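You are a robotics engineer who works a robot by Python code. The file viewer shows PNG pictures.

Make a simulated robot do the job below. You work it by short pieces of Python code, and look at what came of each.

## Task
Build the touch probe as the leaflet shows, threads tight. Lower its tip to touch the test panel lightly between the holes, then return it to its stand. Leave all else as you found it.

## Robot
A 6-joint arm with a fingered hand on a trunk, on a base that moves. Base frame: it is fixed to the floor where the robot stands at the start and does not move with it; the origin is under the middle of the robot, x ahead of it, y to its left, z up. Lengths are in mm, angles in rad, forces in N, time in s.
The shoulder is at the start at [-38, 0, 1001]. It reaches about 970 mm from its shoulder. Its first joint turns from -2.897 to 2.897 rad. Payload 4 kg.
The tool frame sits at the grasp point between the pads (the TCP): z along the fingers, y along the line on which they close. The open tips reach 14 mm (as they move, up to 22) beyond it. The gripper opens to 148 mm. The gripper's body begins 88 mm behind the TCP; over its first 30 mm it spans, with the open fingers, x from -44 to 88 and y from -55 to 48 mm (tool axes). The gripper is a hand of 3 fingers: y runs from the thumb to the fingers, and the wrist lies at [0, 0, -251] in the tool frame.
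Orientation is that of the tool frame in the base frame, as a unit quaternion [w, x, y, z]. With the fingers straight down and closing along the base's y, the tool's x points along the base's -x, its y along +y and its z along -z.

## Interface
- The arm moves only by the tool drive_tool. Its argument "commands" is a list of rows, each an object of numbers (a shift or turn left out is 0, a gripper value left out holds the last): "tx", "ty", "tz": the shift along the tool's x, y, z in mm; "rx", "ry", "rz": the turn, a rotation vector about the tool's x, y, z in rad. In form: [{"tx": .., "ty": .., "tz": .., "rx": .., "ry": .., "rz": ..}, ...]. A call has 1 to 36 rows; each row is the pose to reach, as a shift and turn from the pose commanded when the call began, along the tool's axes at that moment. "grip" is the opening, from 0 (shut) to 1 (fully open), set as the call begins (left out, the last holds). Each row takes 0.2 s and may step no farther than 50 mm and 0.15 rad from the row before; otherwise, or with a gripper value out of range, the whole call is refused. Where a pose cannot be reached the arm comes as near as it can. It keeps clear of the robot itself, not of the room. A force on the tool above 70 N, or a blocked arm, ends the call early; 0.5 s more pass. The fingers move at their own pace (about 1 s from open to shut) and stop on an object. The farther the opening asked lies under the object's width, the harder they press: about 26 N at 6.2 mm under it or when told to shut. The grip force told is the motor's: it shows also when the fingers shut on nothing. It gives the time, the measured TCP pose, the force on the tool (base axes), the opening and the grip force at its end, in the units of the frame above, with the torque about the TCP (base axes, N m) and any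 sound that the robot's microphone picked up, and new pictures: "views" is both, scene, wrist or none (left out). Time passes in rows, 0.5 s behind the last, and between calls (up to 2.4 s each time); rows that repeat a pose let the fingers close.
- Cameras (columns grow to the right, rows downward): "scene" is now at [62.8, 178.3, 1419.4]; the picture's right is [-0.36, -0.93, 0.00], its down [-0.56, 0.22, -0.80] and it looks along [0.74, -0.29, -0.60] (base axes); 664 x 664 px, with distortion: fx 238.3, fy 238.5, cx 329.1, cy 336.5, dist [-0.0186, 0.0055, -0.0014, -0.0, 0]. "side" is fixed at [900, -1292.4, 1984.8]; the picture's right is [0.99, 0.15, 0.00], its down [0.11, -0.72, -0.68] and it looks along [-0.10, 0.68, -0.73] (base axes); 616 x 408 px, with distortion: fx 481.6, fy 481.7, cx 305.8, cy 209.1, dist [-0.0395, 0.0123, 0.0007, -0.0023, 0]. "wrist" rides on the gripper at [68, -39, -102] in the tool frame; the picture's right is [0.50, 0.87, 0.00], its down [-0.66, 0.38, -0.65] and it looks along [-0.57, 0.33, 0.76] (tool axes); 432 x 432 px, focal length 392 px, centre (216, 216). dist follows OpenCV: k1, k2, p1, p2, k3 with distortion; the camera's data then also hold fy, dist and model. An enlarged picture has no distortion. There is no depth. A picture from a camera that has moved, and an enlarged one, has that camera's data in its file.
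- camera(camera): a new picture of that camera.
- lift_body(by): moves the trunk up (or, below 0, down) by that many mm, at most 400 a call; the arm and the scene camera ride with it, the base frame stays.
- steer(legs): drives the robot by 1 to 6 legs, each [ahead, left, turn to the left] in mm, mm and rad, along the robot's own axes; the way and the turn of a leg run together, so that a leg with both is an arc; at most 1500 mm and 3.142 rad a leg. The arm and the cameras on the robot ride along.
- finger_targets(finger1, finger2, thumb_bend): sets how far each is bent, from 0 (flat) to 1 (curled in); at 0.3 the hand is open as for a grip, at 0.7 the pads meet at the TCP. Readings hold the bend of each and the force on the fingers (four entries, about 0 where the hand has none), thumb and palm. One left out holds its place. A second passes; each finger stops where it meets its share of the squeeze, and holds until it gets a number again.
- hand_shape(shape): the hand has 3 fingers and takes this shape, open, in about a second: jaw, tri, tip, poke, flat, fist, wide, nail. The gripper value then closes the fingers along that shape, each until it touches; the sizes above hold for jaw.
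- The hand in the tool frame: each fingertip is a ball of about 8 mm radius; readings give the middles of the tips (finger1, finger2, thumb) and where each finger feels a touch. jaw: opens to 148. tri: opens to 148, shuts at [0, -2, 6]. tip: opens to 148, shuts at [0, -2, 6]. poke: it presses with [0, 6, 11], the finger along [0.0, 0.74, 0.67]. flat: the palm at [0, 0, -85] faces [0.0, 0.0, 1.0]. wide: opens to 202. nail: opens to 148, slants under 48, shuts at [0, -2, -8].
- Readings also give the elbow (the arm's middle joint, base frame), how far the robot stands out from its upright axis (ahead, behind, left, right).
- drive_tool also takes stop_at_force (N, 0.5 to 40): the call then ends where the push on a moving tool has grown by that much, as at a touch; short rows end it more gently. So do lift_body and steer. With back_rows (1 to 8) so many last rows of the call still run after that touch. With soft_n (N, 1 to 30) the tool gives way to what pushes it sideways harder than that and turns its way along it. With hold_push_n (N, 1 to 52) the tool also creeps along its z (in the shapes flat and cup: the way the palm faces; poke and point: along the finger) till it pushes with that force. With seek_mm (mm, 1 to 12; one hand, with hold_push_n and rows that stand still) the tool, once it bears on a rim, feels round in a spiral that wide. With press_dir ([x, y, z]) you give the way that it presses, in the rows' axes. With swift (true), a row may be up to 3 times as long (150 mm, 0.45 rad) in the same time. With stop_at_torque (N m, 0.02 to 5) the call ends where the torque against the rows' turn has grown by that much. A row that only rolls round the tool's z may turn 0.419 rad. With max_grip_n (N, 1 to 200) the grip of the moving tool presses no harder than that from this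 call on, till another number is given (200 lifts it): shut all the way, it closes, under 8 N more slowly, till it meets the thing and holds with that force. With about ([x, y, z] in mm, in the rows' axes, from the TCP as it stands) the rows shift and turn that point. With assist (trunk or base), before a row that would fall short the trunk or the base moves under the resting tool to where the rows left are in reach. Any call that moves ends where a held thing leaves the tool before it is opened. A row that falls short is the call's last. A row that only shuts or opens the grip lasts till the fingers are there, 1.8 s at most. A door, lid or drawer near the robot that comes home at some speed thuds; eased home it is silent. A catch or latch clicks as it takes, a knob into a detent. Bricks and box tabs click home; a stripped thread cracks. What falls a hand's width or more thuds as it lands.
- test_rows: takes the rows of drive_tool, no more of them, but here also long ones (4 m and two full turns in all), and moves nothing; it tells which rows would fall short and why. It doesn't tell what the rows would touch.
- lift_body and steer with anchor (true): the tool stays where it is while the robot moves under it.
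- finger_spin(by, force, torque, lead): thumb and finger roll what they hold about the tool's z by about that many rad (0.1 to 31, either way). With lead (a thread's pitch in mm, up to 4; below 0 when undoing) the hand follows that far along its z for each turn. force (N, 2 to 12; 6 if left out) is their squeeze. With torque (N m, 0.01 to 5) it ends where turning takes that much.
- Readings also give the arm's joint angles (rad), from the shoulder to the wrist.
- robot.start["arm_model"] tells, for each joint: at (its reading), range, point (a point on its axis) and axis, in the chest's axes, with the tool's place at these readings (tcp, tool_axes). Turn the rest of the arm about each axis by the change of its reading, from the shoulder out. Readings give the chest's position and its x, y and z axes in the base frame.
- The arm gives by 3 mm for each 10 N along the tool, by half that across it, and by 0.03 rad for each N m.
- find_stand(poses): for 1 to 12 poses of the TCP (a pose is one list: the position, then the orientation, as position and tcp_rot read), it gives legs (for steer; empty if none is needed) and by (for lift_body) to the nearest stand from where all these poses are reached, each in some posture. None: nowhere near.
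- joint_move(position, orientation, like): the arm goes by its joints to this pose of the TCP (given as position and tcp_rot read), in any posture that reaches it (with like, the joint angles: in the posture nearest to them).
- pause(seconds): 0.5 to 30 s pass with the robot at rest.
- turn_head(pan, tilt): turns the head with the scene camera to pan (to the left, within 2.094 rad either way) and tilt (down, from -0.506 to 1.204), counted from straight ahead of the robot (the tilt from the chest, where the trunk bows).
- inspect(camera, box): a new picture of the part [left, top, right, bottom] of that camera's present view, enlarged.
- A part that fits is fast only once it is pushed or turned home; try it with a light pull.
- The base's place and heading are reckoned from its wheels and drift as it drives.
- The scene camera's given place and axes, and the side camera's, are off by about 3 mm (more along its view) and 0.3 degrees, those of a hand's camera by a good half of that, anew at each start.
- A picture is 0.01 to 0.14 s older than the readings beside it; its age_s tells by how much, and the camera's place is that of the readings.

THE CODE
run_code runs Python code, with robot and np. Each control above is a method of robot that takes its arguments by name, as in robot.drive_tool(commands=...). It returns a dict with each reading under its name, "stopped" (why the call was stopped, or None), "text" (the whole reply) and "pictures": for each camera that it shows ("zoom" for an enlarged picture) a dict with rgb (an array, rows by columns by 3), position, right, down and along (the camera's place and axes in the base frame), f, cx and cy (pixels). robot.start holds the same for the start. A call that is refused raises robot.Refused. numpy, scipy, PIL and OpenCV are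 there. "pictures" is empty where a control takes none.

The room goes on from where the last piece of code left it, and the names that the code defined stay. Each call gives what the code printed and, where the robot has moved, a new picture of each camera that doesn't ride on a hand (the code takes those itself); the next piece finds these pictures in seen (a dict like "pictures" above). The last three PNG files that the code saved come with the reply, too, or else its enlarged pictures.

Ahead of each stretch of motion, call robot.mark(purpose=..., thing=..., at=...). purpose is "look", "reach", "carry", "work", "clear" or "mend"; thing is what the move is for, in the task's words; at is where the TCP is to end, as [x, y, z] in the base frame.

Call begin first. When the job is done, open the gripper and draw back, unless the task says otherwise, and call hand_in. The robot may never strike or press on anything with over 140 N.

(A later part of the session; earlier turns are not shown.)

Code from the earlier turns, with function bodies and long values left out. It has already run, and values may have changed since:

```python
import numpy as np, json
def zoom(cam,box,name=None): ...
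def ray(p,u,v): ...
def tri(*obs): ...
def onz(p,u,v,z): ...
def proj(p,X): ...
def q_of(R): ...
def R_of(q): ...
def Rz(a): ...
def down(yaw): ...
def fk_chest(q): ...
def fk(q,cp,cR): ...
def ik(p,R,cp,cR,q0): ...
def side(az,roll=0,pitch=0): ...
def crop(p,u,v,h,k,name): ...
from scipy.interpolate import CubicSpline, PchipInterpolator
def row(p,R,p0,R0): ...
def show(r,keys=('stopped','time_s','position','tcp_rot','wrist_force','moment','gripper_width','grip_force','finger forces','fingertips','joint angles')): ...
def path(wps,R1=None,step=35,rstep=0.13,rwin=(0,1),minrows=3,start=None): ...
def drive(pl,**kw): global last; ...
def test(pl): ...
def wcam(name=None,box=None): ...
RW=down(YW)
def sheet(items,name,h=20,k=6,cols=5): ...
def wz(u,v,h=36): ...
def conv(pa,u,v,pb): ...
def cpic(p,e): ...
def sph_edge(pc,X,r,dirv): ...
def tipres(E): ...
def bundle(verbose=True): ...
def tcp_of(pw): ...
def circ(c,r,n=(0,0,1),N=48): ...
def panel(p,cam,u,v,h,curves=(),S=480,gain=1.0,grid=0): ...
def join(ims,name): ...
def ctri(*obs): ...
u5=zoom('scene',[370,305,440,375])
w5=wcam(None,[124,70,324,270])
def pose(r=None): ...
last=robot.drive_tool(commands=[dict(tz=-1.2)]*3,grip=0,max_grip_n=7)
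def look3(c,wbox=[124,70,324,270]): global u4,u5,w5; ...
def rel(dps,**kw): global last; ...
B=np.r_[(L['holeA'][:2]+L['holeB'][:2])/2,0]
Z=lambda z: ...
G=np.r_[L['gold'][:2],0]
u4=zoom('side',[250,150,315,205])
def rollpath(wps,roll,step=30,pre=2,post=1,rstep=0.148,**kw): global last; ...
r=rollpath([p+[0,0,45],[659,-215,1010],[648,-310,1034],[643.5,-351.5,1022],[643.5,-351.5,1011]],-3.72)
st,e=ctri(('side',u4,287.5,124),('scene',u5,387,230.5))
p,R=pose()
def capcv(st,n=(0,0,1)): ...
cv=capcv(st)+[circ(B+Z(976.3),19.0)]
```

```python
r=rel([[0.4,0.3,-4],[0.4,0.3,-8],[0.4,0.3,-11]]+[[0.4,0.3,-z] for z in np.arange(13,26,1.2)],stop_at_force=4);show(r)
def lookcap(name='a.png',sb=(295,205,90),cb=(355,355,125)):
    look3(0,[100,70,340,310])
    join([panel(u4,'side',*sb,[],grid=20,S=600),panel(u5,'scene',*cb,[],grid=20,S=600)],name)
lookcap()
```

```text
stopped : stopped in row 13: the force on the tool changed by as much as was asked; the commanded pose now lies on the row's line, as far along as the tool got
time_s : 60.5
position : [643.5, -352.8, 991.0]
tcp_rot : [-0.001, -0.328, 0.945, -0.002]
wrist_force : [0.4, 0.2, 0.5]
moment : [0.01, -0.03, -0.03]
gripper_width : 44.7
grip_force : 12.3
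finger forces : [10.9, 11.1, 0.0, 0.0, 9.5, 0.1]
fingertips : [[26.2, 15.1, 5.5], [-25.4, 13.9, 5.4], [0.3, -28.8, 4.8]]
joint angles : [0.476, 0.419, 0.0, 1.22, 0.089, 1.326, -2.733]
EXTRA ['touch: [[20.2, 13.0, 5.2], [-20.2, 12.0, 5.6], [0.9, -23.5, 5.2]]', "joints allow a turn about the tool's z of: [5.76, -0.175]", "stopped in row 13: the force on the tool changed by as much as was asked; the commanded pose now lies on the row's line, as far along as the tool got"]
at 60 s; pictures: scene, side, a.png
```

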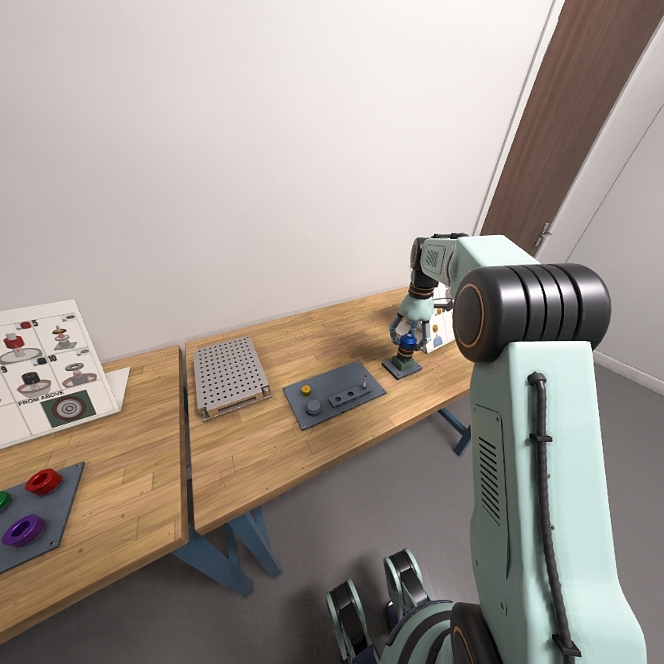

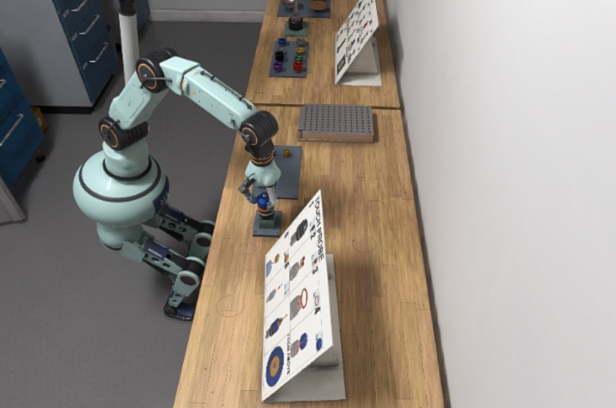

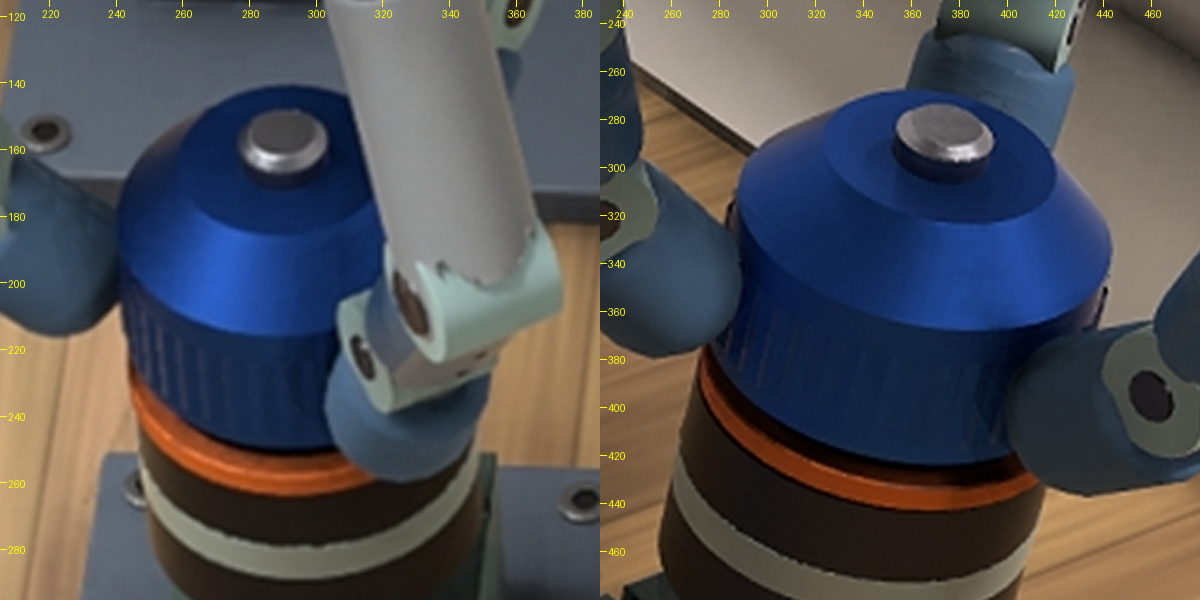

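```python
st0,e=ctri(('side',u4,290,155),('scene',u5,374,283));print(st0,e)
robot.mark(purpose='work',thing='cap',at=[643.3,-351.5,987])
def turn(a,rs=0.3,**kw):
    global last
    n=int(np.ceil(abs(a)/rs))+1
    v=np.r_[0.5,np.ones(n-2),0.5] if n>2 else np.ones(n);w=np.cumsum(v)/v.sum()
    last=robot.drive_tool(commands=[dict(rz=float(a*x)) for x in w],**kw);return last
r=turn(5.6,0.3,hold_push_n=4,stop_at_torque=0.4);show(r)
lookcap()
```

```text
[ 642.8 -351.9 1010.4] [0.1 0.1]
stopped : None
time_s : 64.9
position : [643.5, -351.2, 989.8]
tcp_rot : [0.001, -0.627, 0.779, -0.001]
wrist_force : [0.7, -0.3, 2.5]
moment : [-0.01, 0.03, 0.06]
gripper_width : 44.6
grip_force : 12.3
finger forces : [11.4, 10.7, 0.0, 0.0, 10.8, 0.0]
fingertips : [[26.2, 15.1, 5.5], [-25.4, 13.9, 5.4], [0.3, -28.8, 4.8]]
joint angles : [0.478, 0.419, 0.0, 1.227, 0.094, 1.319, 2.861]
EXTRA ['touch: [[21.2, 11.9, 4.8], [-20.4, 11.4, 6.0], [-0.5, -23.7, 5.4]]', "joints allow a turn about the tool's z of: [0.0, -5.76]"]
at 65 s; pictures: scene, side, a.png
```

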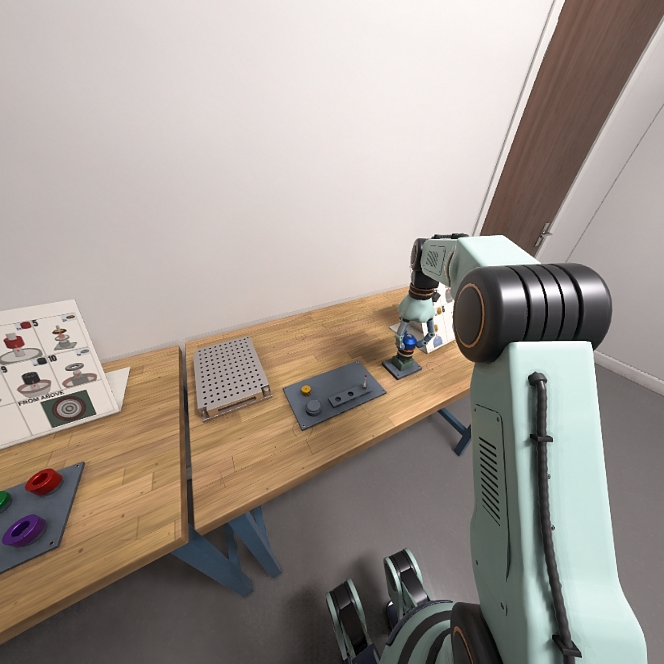

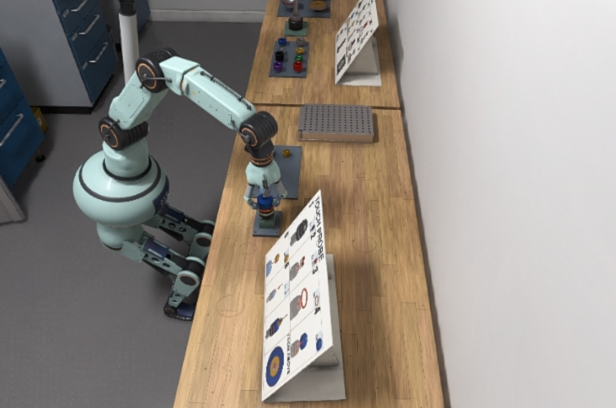

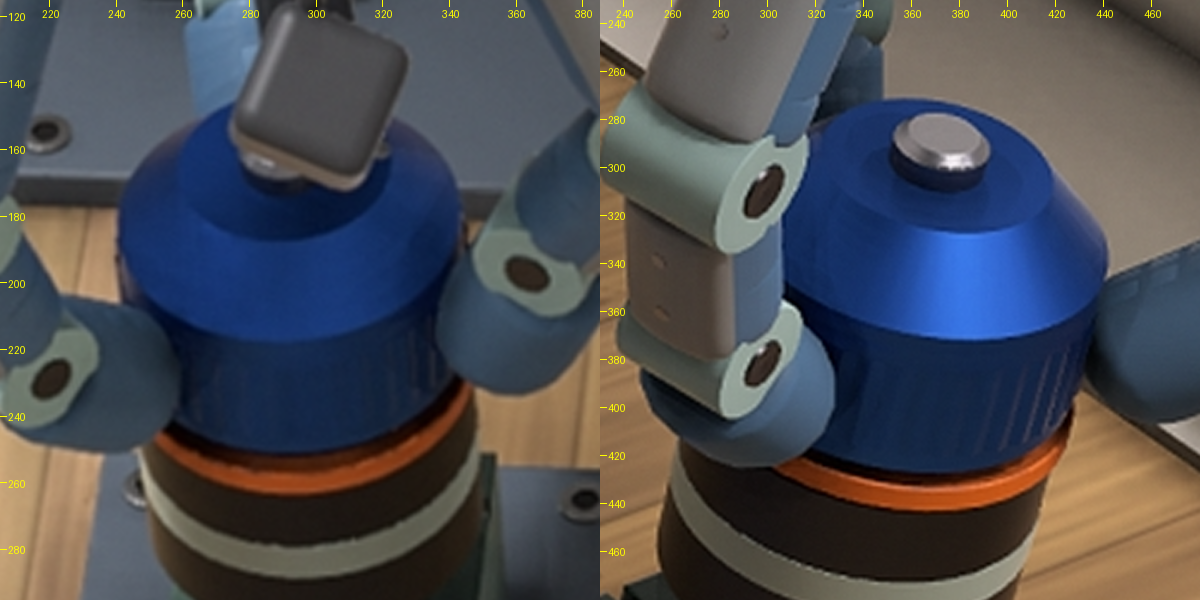

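```python
def back(a,w):
    global last
    n=int(np.ceil(abs(a)/0.41))+1
    v=np.r_[0,0.5,np.ones(n-2),0.5];ww=np.cumsum(v)/v.sum()
    last=robot.drive_tool(commands=[dict(rz=float(-a*x)) for x in ww],grip=w/148);return last
def close(n=3,**kw):
    global last
    last=robot.drive_tool(commands=[dict(tz=0.0)]*n,grip=0,**kw);return last
K=('stopped','position','wrist_force','moment','gripper_width','finger forces','joint angles')
r=back(5.6,57);show(r,K)
r=close(2);show(r,K)
r=turn(5.6,0.33,hold_push_n=4,stop_at_torque=0.4);show(r,K)
lookcap()
```

```text
stopped : None
position : [642.9, -350.3, 987.5]
wrist_force : [0.2, -0.2, 0.7]
moment : [-0.05, -0.01, -0.01]
gripper_width : 57.1
finger forces : [0.0, 0.0, 0.0, 0.0, 0.1, 0.0]
joint angles : [0.475, 0.419, 0.0, 1.229, 0.091, 1.321, -2.738]
EXTRA ["joints allow a turn about the tool's z of: [5.76, -0.175]"]
stopped : None
position : [643.0, -350.4, 987.0]
wrist_force : [0.9, 0.7, 0.4]
moment : [-0.05, 0.04, 0.0]
gripper_width : 43.5
finger forces : [9.7, 10.2, 0.0, 0.1, 10.5, 0.0]
joint angles : [0.475, 0.419, 0.0, 1.23, 0.091, 1.319, -2.737]
EXTRA ['mean force: [0.36, -0.18, 0.26]', 'touch: [[21.7, 11.1, 5.0], [-19.9, 12.0, 4.9], [0.0, -24.2, 4.9]]', "joints allow a turn about the tool's z of: [5.76, -0.175]"]
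stopped : None
position : [642.5, -352.4, 985.1]
wrist_force : [0.7, -0.1, 2.9]
moment : [0.01, -0.04, 0.03]
gripper_width : 43.9
finger forces : [9.7, 10.1, 0.0, 0.0, 11.9, 0.0]
joint angles : [0.476, 0.421, 0.0, 1.232, 0.093, 1.316, 2.864]
EXTRA ['touch: [[20.3, 10.5, 5.5], [-20.1, 11.6, 4.9], [-0.4, -23.9, 5.2]]', "joints allow a turn about the tool's z of: [0.0, -5.76]"]
at 75 s; pictures: scene, side, a.png
```

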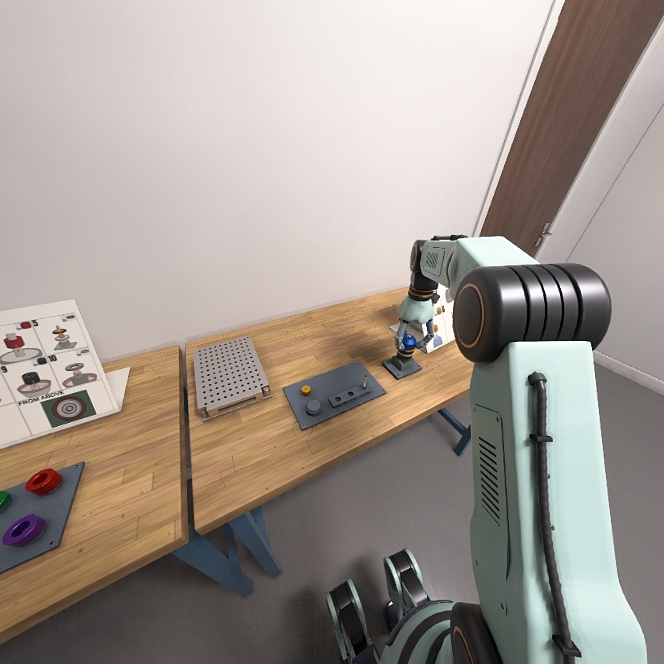

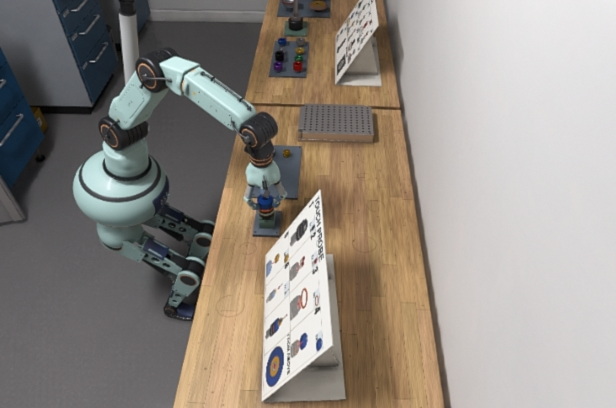

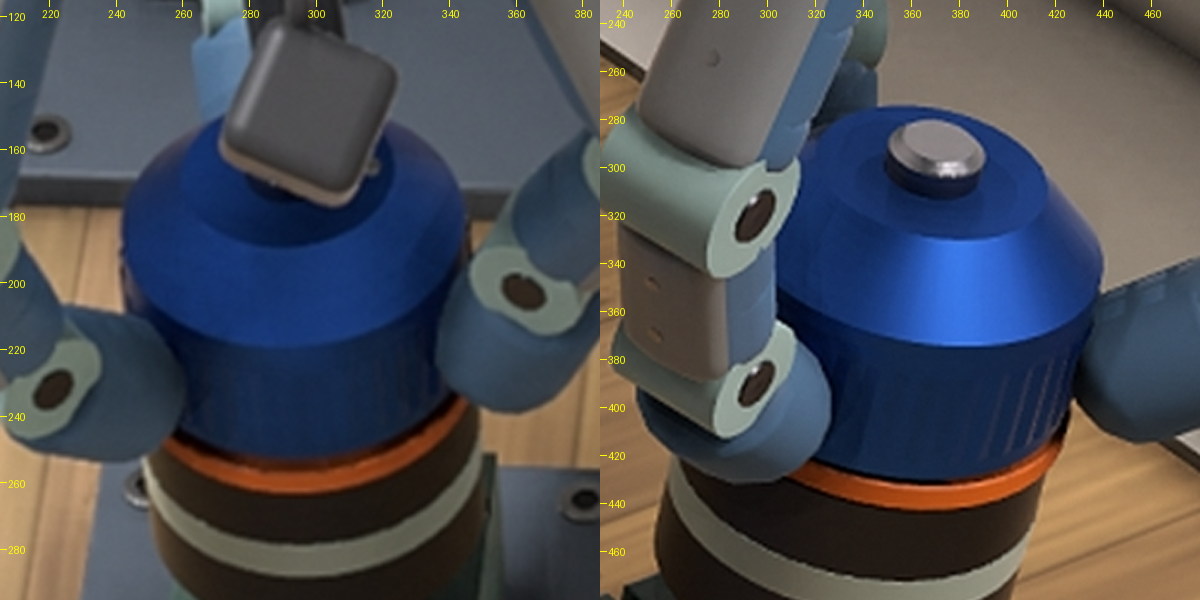

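```python
def back(a,w,up=0):
    global last
    n=int(np.ceil(abs(a)/0.41))+1
    v=np.r_[0.5,np.ones(n-2),0.5];ww=np.cumsum(v)/v.sum()
    last=robot.drive_tool(commands=[dict(tz=-float(up))]+[dict(tz=-float(up),rz=float(-a*x)) for x in ww],grip=w/148);return last
r=back(5.6,57,up=3.5);show(r,K[:2])
r=close(2);show(r,K[:2])
r=turn(5.6,0.28,hold_push_n=4,stop_at_torque=0.4);show(r,K)
lookcap()
```

```text
stopped : None
position : [642.7, -350.9, 988.2]
EXTRA ["joints allow a turn about the tool's z of: [5.76, -0.175]"]
stopped : None
position : [642.8, -350.9, 987.8]
EXTRA ['mean force: [0.4, 0.02, 0.06]', 'touch: [[19.1, 12.3, 5.3], [-21.0, 11.3, 5.3], [0.9, -24.7, 4.9]]', "joints allow a turn about the tool's z of: [5.76, -0.175]"]
stopped : None
position : [642.6, -351.7, 984.5]
wrist_force : [1.5, -1.0, 3.0]
moment : [0.01, -0.03, 0.03]
gripper_width : 45.3
finger forces : [10.9, 9.6, 0.0, 0.0, 11.3, 0.0]
joint angles : [0.476, 0.419, 0.0, 1.237, 0.094, 1.309, 2.866]
EXTRA ['touch: [[20.0, 11.7, 5.4], [-20.7, 11.0, 5.3], [1.2, -23.4, 4.7]]', "joints allow a turn about the tool's z of: [0.0, -5.76]"]
at 84 s; pictures: scene, side, a.png
```

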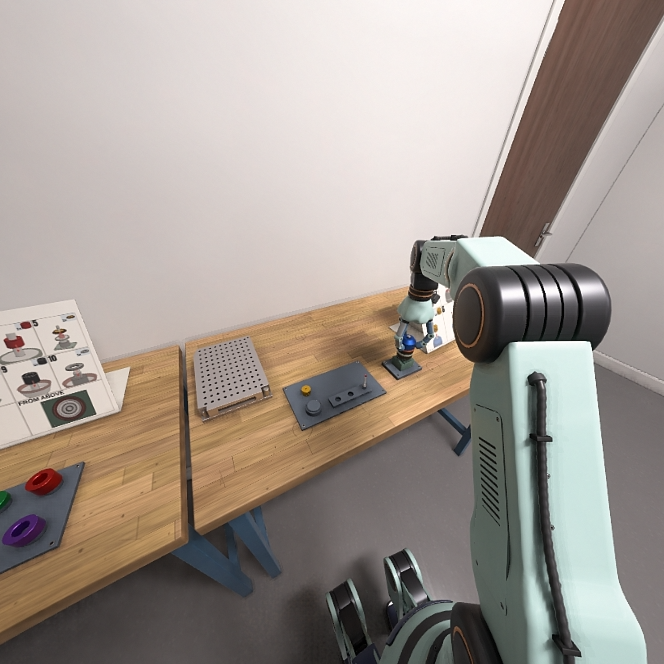

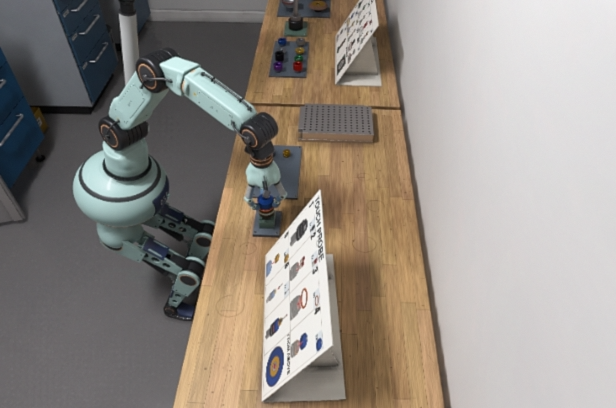

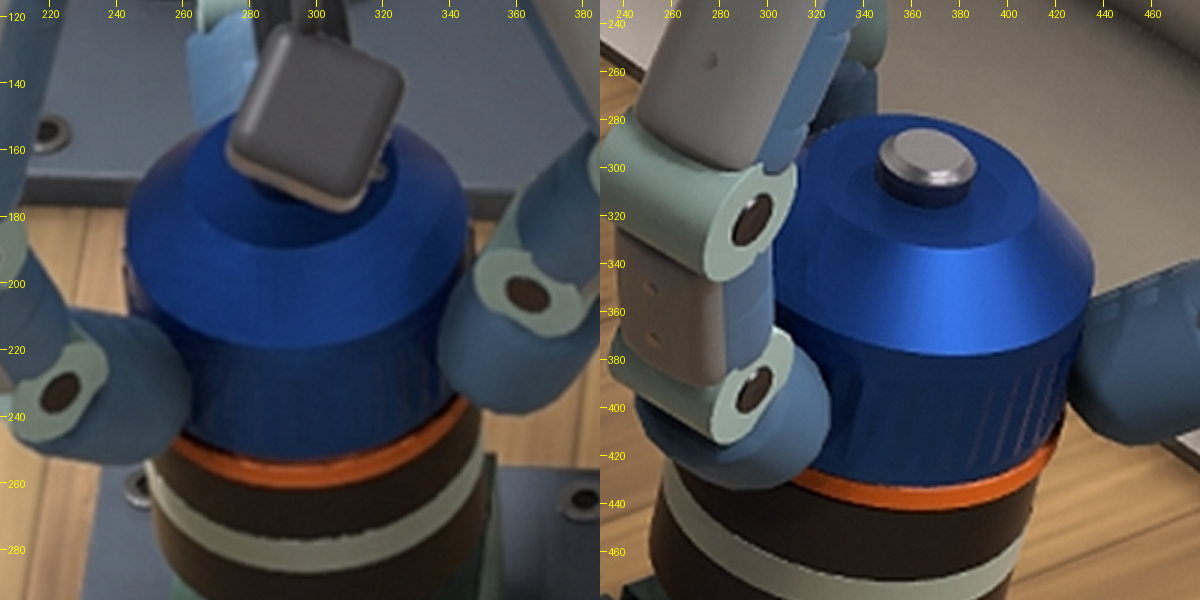

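```python
r=back(3.2,57,up=3.0);show(r,K[:2])
r=close(2,max_grip_n=18);show(r,K)
r=turn(3.1,0.13,hold_push_n=4,stop_at_torque=0.5);show(r,K)
lookcap()
```

```text
stopped : None
position : [642.1, -350.9, 986.7]
EXTRA ["joints allow a turn about the tool's z of: [3.316, -2.618]"]
stopped : None
position : [642.5, -351.1, 986.4]
wrist_force : [-0.1, -0.2, -0.3]
moment : [-0.01, 0.01, -0.04]
gripper_width : 43.6
finger forces : [15.3, 14.8, 0.1, 0.0, 14.8, 0.0]
joint angles : [0.475, 0.417, 0.0, 1.236, 0.091, 1.312, -0.339]
EXTRA ['mean force: [0.04, 0.13, 0.2]', 'touch: [[19.7, 12.3, 4.7], [-21.5, 10.8, 5.3], [1.1, -22.9, 5.1]]', "joints allow a turn about the tool's z of: [3.316, -2.618]"]
stopped : stopped in row 20: the torque grew by the amount asked; the commanded pose is now the measured one
position : [643.0, -350.8, 987.4]
wrist_force : [1.4, -1.8, 0.7]
moment : [-0.02, -0.06, 0.4]
gripper_width : 44.6
finger forces : [17.8, 16.9, 0.0, 0.0, 17.4, 0.0]
joint angles : [0.475, 0.417, 0.0, 1.239, 0.096, 1.307, 1.972]
EXTRA ['touch: [[20.9, 12.0, 5.9], [-21.2, 10.6, 5.3], [1.2, -22.9, 5.4]]', "joints allow a turn about the tool's z of: [0.873, -4.887]", 'stopped in row 20: the torque grew by the amount asked; the commanded pose is now the measured one']
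at 93 s; pictures: scene, side, a.png
```

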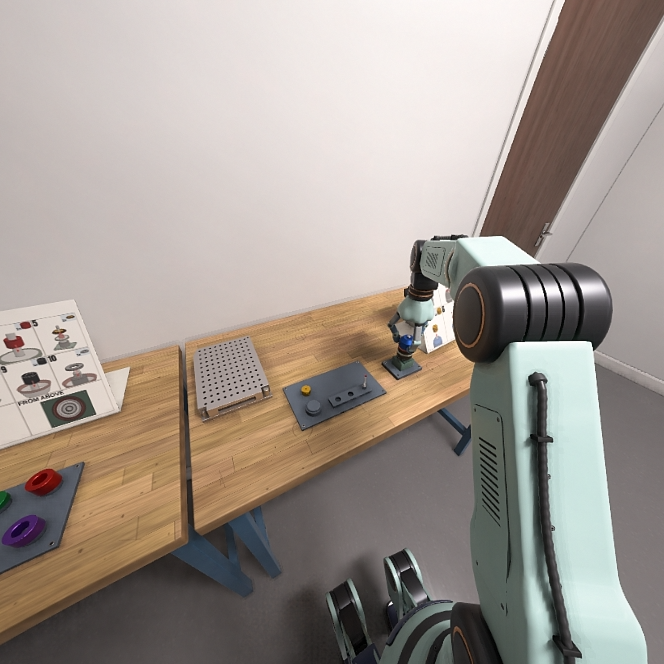

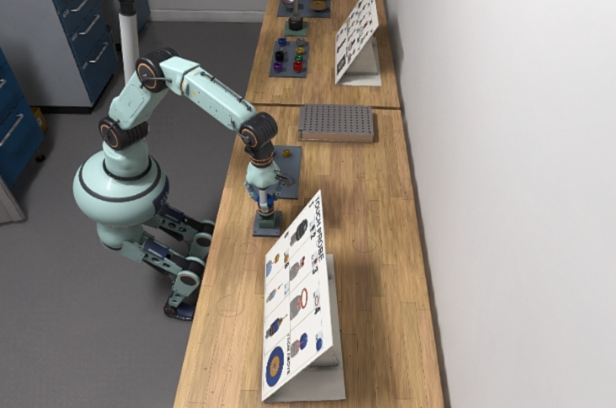

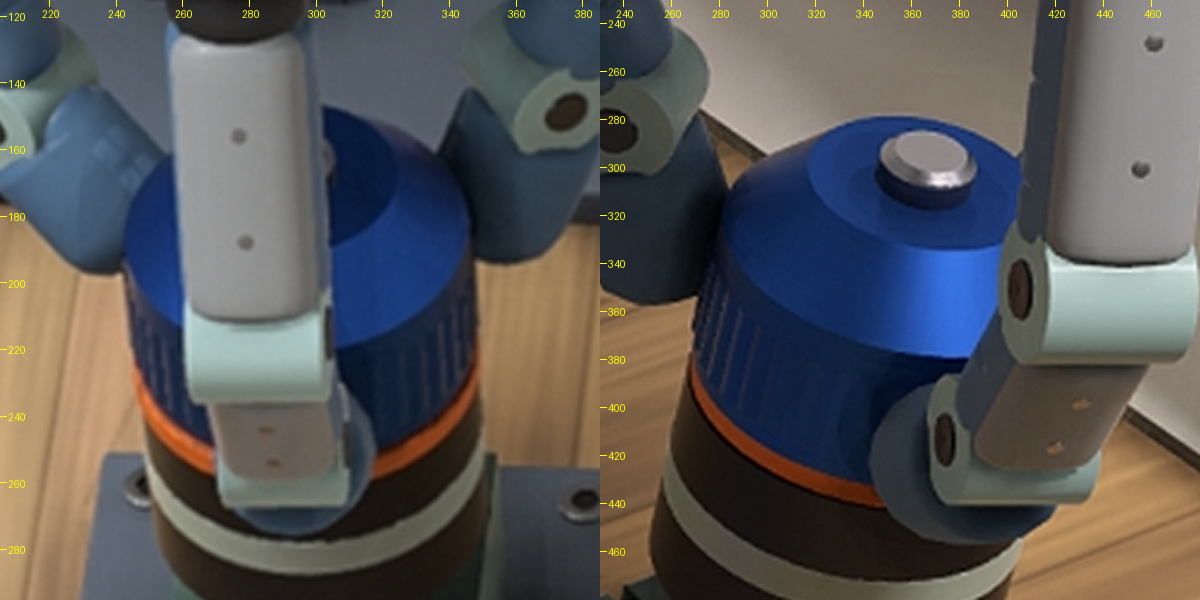

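```python
r=turn(0.3,0.02,stop_at_torque=0.4);show(r,K+('fingertips',))
```

```text
stopped : None
position : [645.6, -349.6, 985.8]
wrist_force : [5.1, -0.1, 2.3]
moment : [0.03, 0.05, 0.38]
gripper_width : 43.1
finger forces : [20.6, 17.3, 0.0, 0.0, 9.7, 0.0]
joint angles : [0.473, 0.421, 0.0, 1.232, 0.093, 1.311, 2.279]
fingertips : [[27.2, 13.1, 5.2], [-26.0, 13.3, 5.5], [-0.2, -25.8, 5.3]]
EXTRA ['touch: [[23.2, 11.6, 4.6], [-20.8, 11.1, 4.6], [-1.6, -19.7, 4.9]]', "joints allow a turn about the tool's z of: [0.698, -5.236]"]
at 98 s; pictures: scene, side
```

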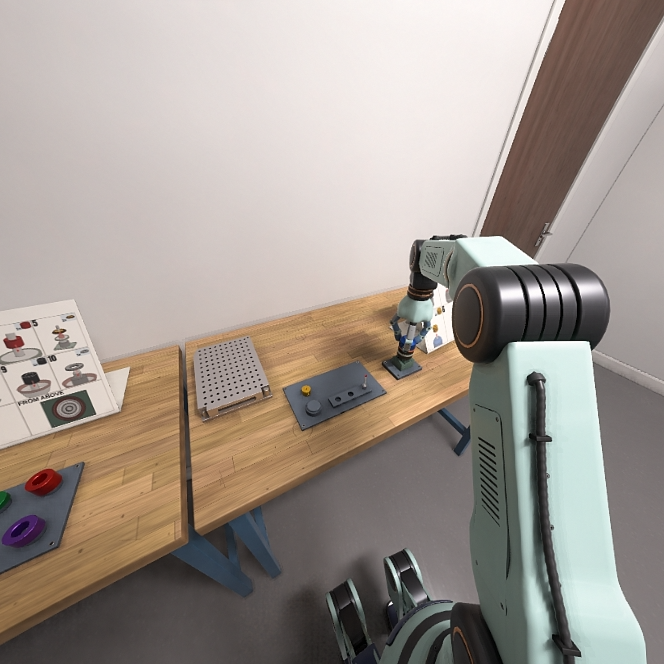

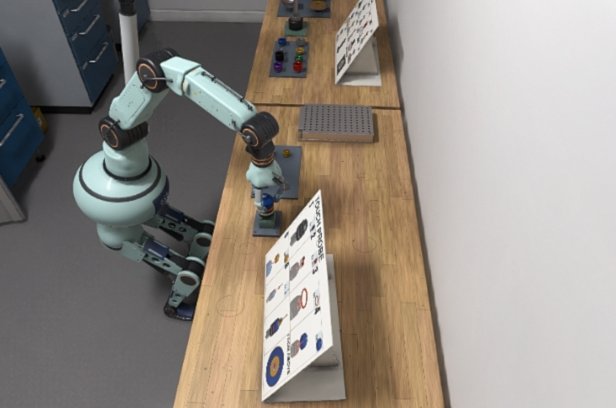

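```python
w5a,u4a,u5a=w5,u4,u5
look3(0,[100,70,340,310])
join([panel(w5a,'wrist',220,190,150,[],S=640,gain=1.9),panel(w5,'wrist',220,190,150,[],S=640,gain=1.9)],'a.png')
join([panel(u5a,'scene',350,390,100,[],S=640,gain=1.7),panel(u5,'scene',350,390,100,[],S=640,gain=1.7)],'b.png')
join([panel(u4a,'side',295,225,75,[],S=640,gain=1.5),panel(u4,'side',295,225,75,[],S=640,gain=1.5)],'c.png')
```

```text
at 98 s; pictures: a.png, b.png, c.png
```

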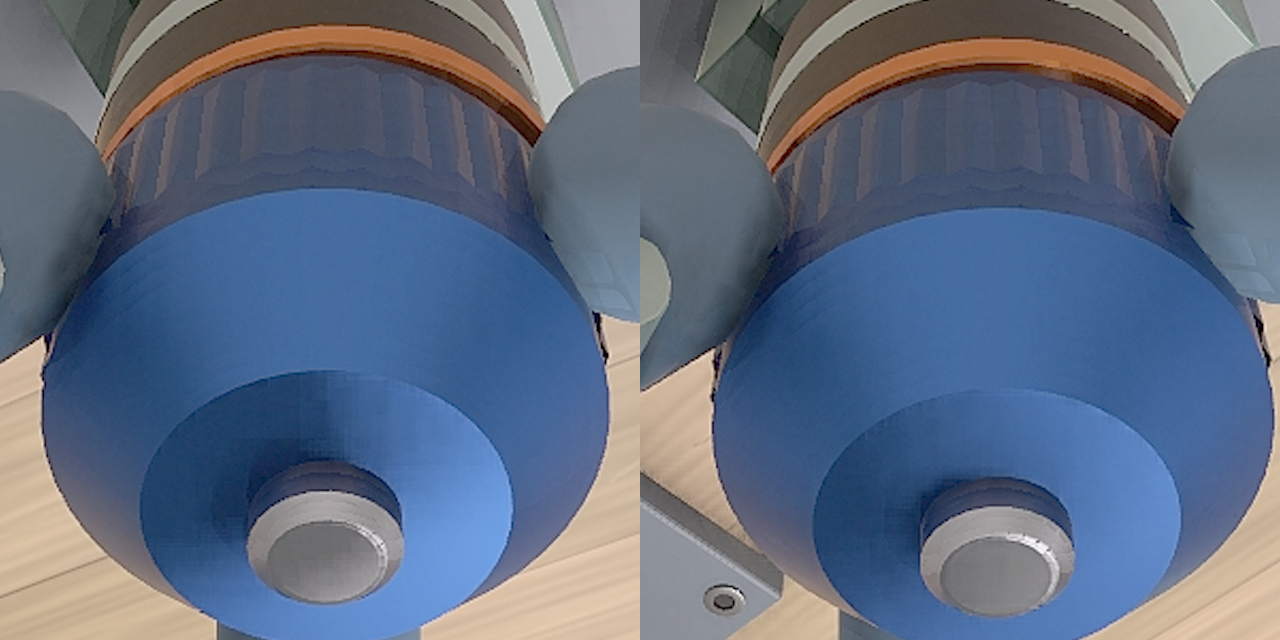

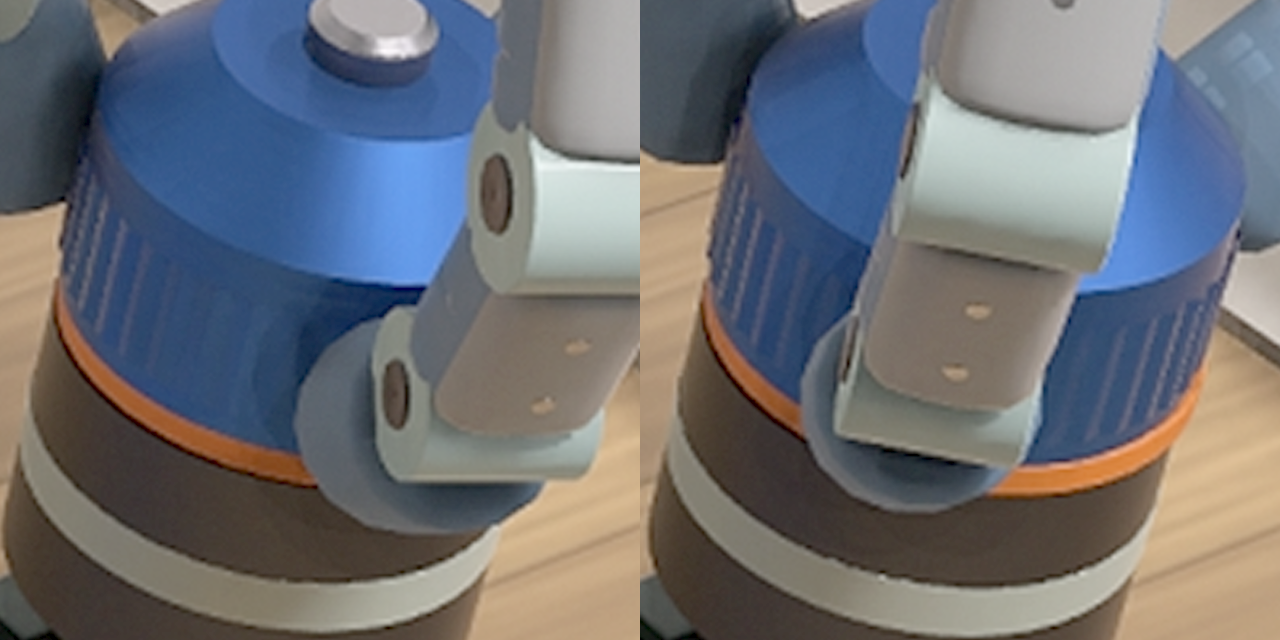

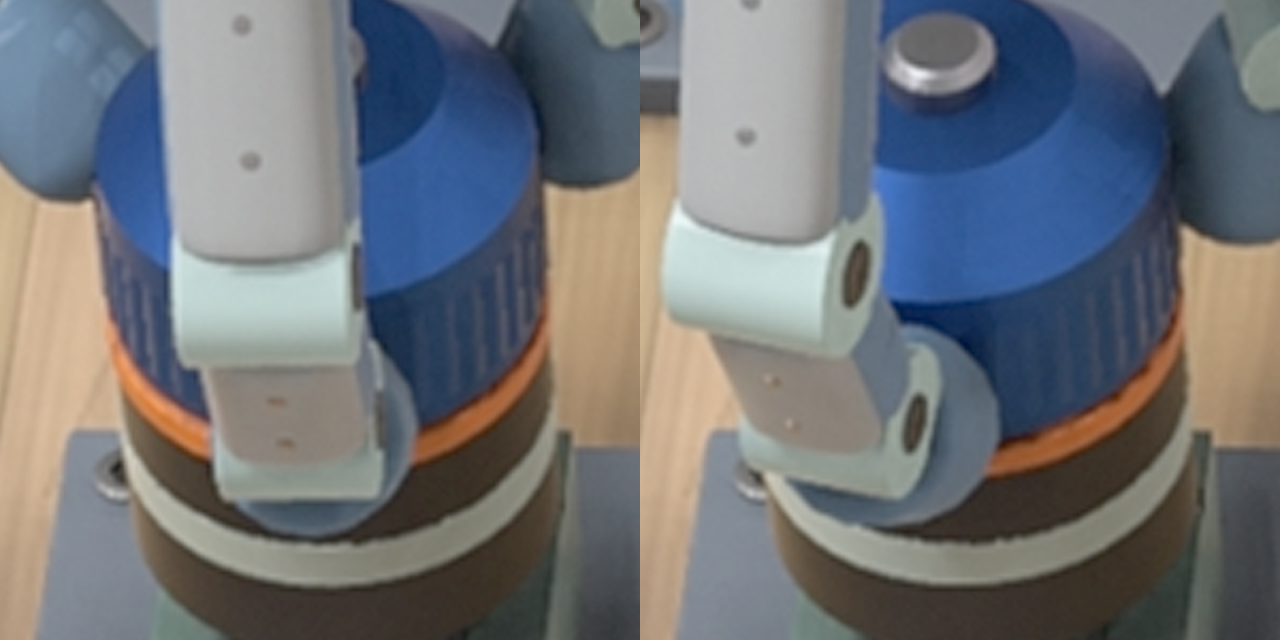

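```python
r=back(1.36,57,up=1.0);show(r,K)
look3(0,[100,70,340,310]);u4a,u5a,w5a=u4,u5,w5
p,R=pose();print(p)
join([panel(u4,'side',295,205,80,[],grid=20),panel(u5,'scene',355,355,110,[],grid=20),panel(w5,'wrist',216,216,200,[],grid=50)],'a.png')
```

```text
stopped : None
position : [642.6, -350.6, 986.6]
wrist_force : [-0.6, -0.1, -0.8]
moment : [-0.01, 0.01, 0.02]
gripper_width : 57.2
finger forces : [0.1, 0.1, 0.0, 0.0, 0.0, 0.0]
joint angles : [0.475, 0.417, 0.0, 1.237, 0.094, 1.311, 0.927]
EXTRA ["joints allow a turn about the tool's z of: [2.094, -3.84]"]
[ 643.26 -350.79  986.41]
at 100 s; pictures: scene, side, a.png
```

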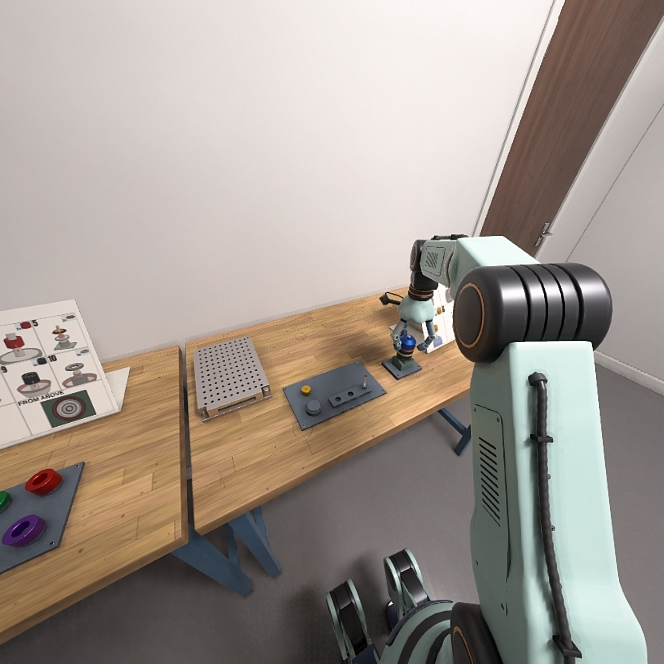

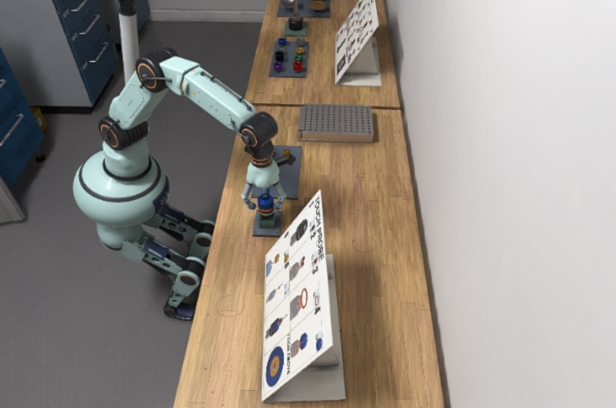

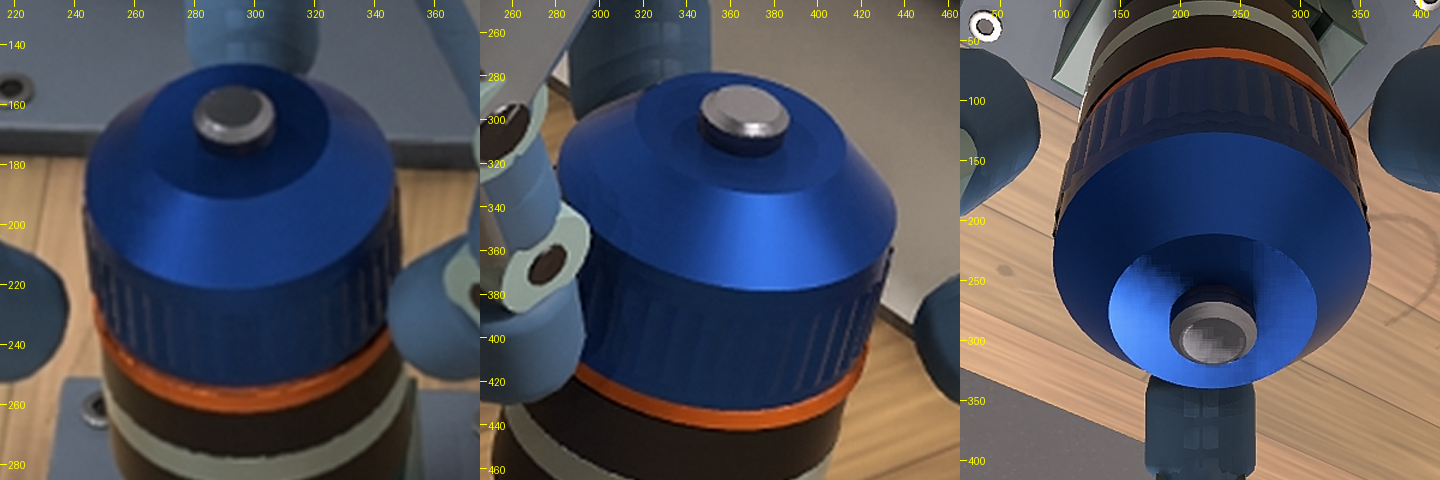

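```python
r=rel([[0.4,-0.7,0]]*3,grip=0,max_grip_n=26);show(r,K+('fingertips',))
look3(0,[100,70,340,310]);u4a,u5a,w5a=u4,u5,w5
r=turn(0.2,0.04,stop_at_torque=0.8);show(r,K+('fingertips',))
look3(0,[100,70,340,310])
join([panel(w5a,'wrist',220,190,150,[],S=640,gain=1.9),panel(w5,'wrist',220,190,150,[],S=640,gain=1.9)],'a.png')
join([panel(u5a,'scene',360,390,80,[],S=640,gain=1.7),panel(u5,'scene',360,390,80,[],S=640,gain=1.7)],'b.png')
join([panel(u4a,'side',295,225,60,[],S=640,gain=1.5),panel(u4,'side',295,225,60,[],S=640,gain=1.5)],'c.png')
```

```text
stopped : None
position : [643.3, -351.9, 985.5]
wrist_force : [-1.2, 0.3, -0.2]
moment : [-0.01, 0.0, 0.06]
gripper_width : 41.7
finger forces : [22.2, 23.0, 0.0, 0.0, 24.0, 0.0]
joint angles : [0.476, 0.421, 0.0, 1.232, 0.094, 1.314, 0.929]
fingertips : [[24.5, 13.7, 4.8], [-23.9, 13.5, 6.1], [-0.3, -28.2, 4.2]]
EXTRA ['mean force: [-0.6, 0.52, 0.03]', 'touch: [[20.9, 13.3, 5.1], [-20.4, 10.4, 5.1], [0.9, -22.9, 4.8]]', "joints allow a turn about the tool's z of: [2.094, -3.84]"]
stopped : None
position : [641.7, -351.7, 986.1]
wrist_force : [-5.7, -0.6, 0.6]
moment : [-0.02, -0.06, 0.63]
gripper_width : 41.7
finger forces : [27.7, 22.6, 0.0, 0.0, 28.0, 0.1]
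joint angles : [0.476, 0.419, 0.0, 1.236, 0.094, 1.316, 1.107]
fingertips : [[27.7, 12.6, 5.1], [-20.2, 16.8, 5.5], [-0.3, -28.2, 4.2]]
EXTRA ['touch: [[23.1, 10.4, 4.9], [-17.1, 12.6, 5.1], [1.3, -22.7, 4.3]]', "joints allow a turn about the tool's z of: [1.745, -4.014]"]
at 103 s; pictures: scene, side, a.png, b.png, c.png
```

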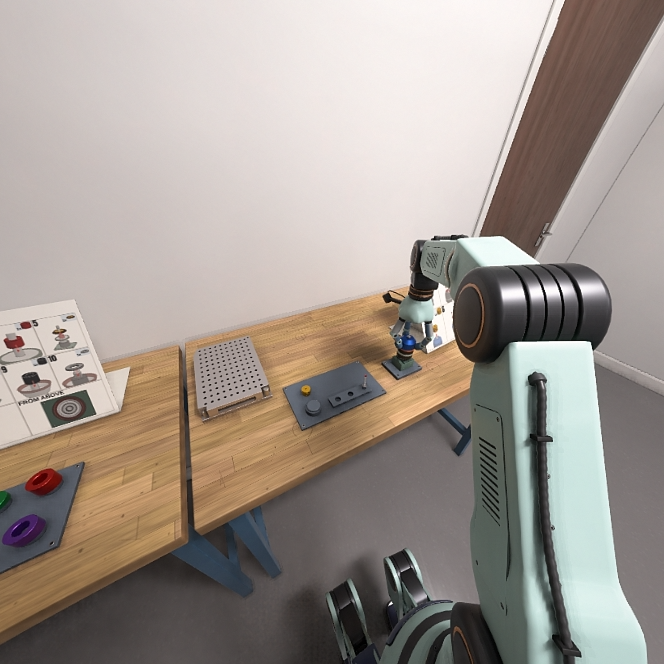

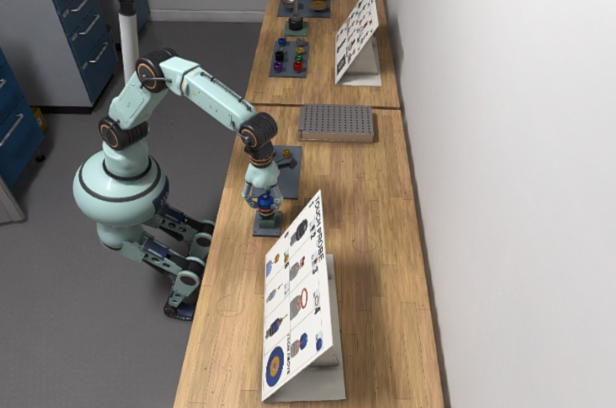

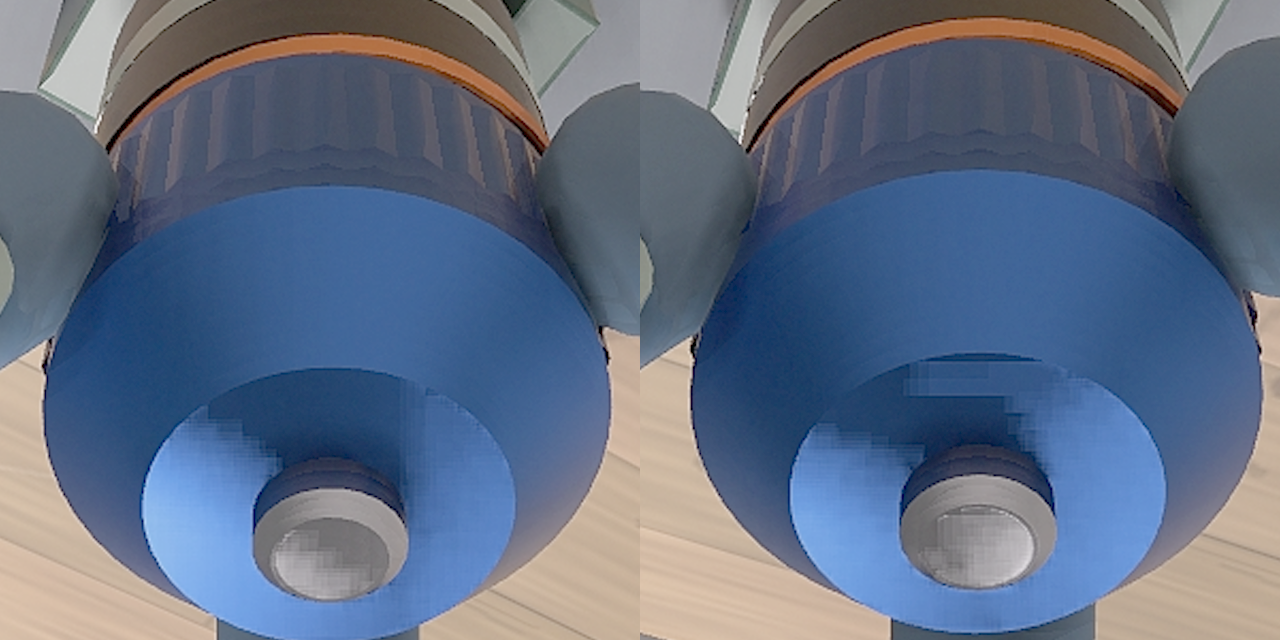

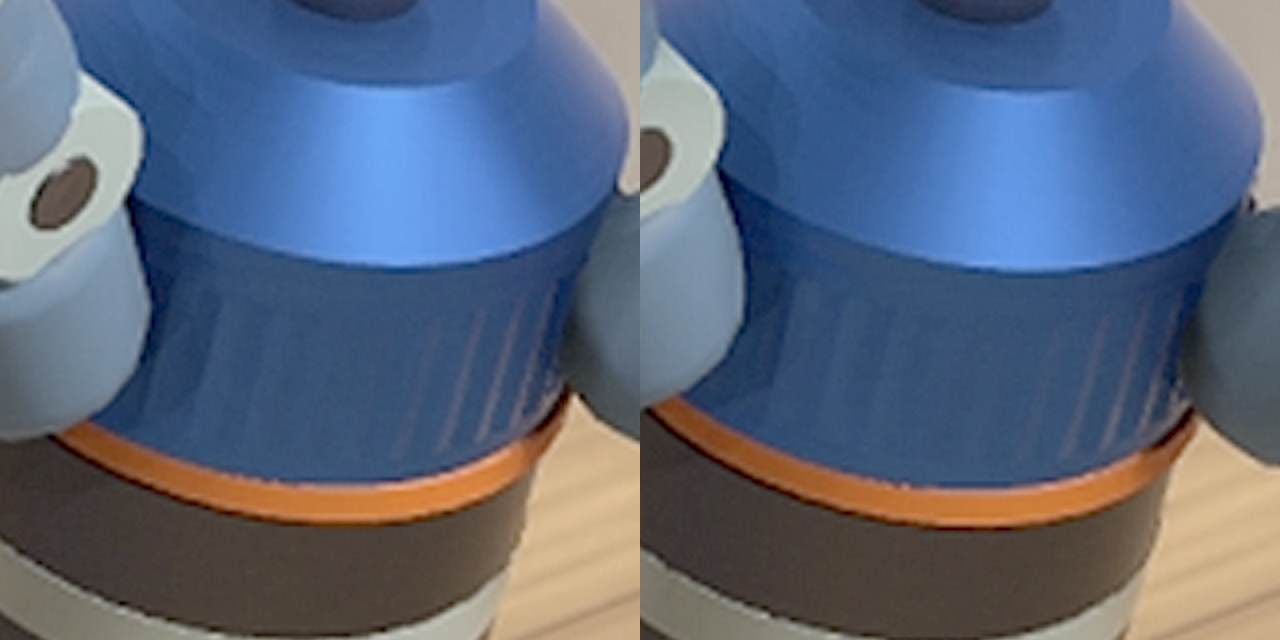

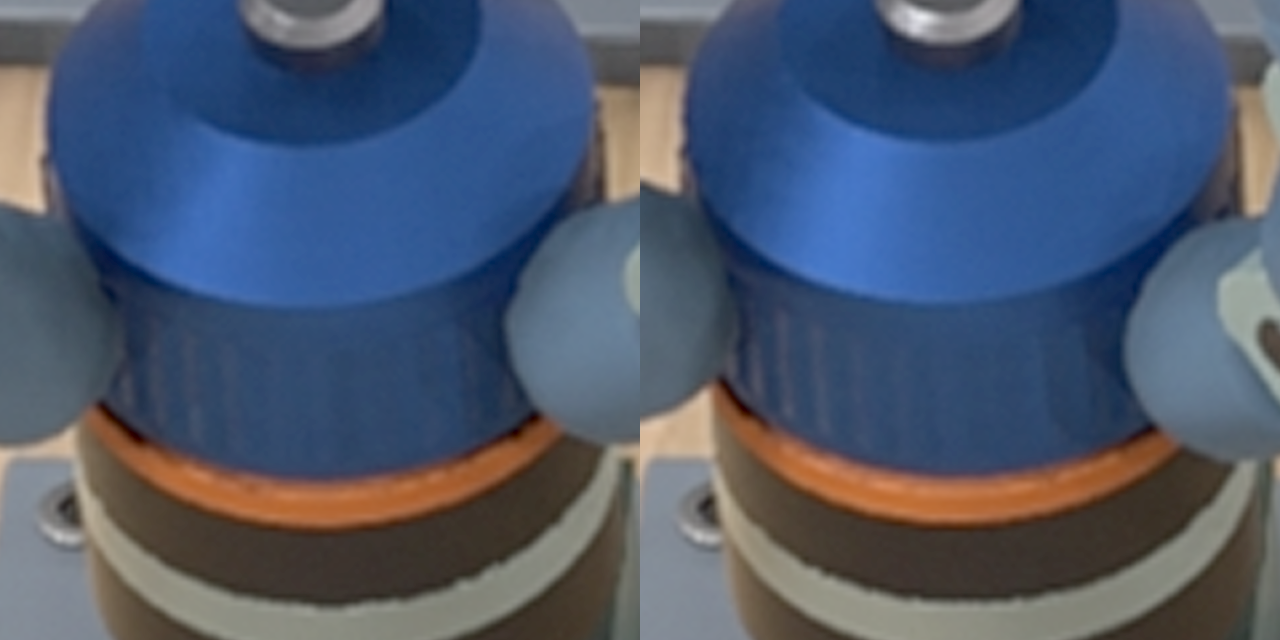

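```python
robot.mark(purpose='clear',thing='cap',at=[643,-351,1030])
last=robot.drive_tool(commands=[dict(tz=0),dict(tz=0,rz=-0.06),dict(tz=-10,rz=-0.12),dict(tz=-26,rz=-0.13),dict(tz=-44,rz=-0.13)],grip=58/148);show(last,K)
look3(0,[100,20,340,260])
join([panel(u4,'side',295,205,80,[],grid=20),panel(u5,'scene',355,355,110,[],grid=20),panel(w5,'wrist',216,216,200,[],grid=50)],'b.png')
uB4,uB5,wB=u4,u5,w5
robot.mark(purpose='reach',thing='gold adapter',at=[648.8,-33.7,906.5])
r=drive(path([[646,-290,1036],[649,-75,985],[G[0],G[1],940],[G[0],G[1],907]],RW,step=30),grip=38/148);show(r)
w2=wcam(None,[108,70,324,286]);u3=zoom('scene',[270,350,340,420]);u4=zoom('side',[255,122,320,177])
p,R=pose();print(p,'gold in tool',R.T@(G+Z(901)-p))
tips=[p+R@np.array(t) for t in last['fingertips']]
cv=[circ(G+Z(905.8),12.5),circ(G+Z(888.2),12.5),np.array(tips)]
join([panel(w2,'wrist',225,215,200,cv,grid=50),panel(u3,'scene',340,380,150,cv,grid=50),panel(u4,'side',300,230,100,cv,grid=50)],'a.png')
```

```text
stopped : None
position : [643.6, -351.9, 1030.2]
wrist_force : [0.7, 0.9, -0.3]
moment : [0.0, 0.04, -0.01]
gripper_width : 59.1
finger forces : [0.1, 0.1, 0.0, 0.0, 0.1, 0.0]
joint angles : [0.483, 0.41, 0.0, 1.124, 0.093, 1.436, 1.002]
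EXTRA ["joints allow a turn about the tool's z of: [1.92, -4.014]"]
stopped : None
time_s : 109.7
position : [650.6, -33.4, 907.7]
tcp_rot : [-0.003, 0.999, 0.046, 0.001]
wrist_force : [0.8, 0.0, 0.2]
moment : [0.0, 0.0, -0.02]
gripper_width : 37.5
grip_force : 0.0
finger forces : [0.1, 0.1, 0.1, 0.0, 0.0, 0.0]
fingertips : [[22.7, 13.3, 5.3], [-23.5, 12.6, 6.1], [-0.7, -27.0, 5.8]]
joint angles : [-0.147, 0.346, 0.0, 1.562, -0.03, 1.035, 1.632]
EXTRA ["joints allow a turn about the tool's z of: [1.396, -4.538]"]
[650.42 -32.71 907.98] gold in tool [-1.73  0.88  6.97]
at 110 s; pictures: scene, side, b.png, a.png
```

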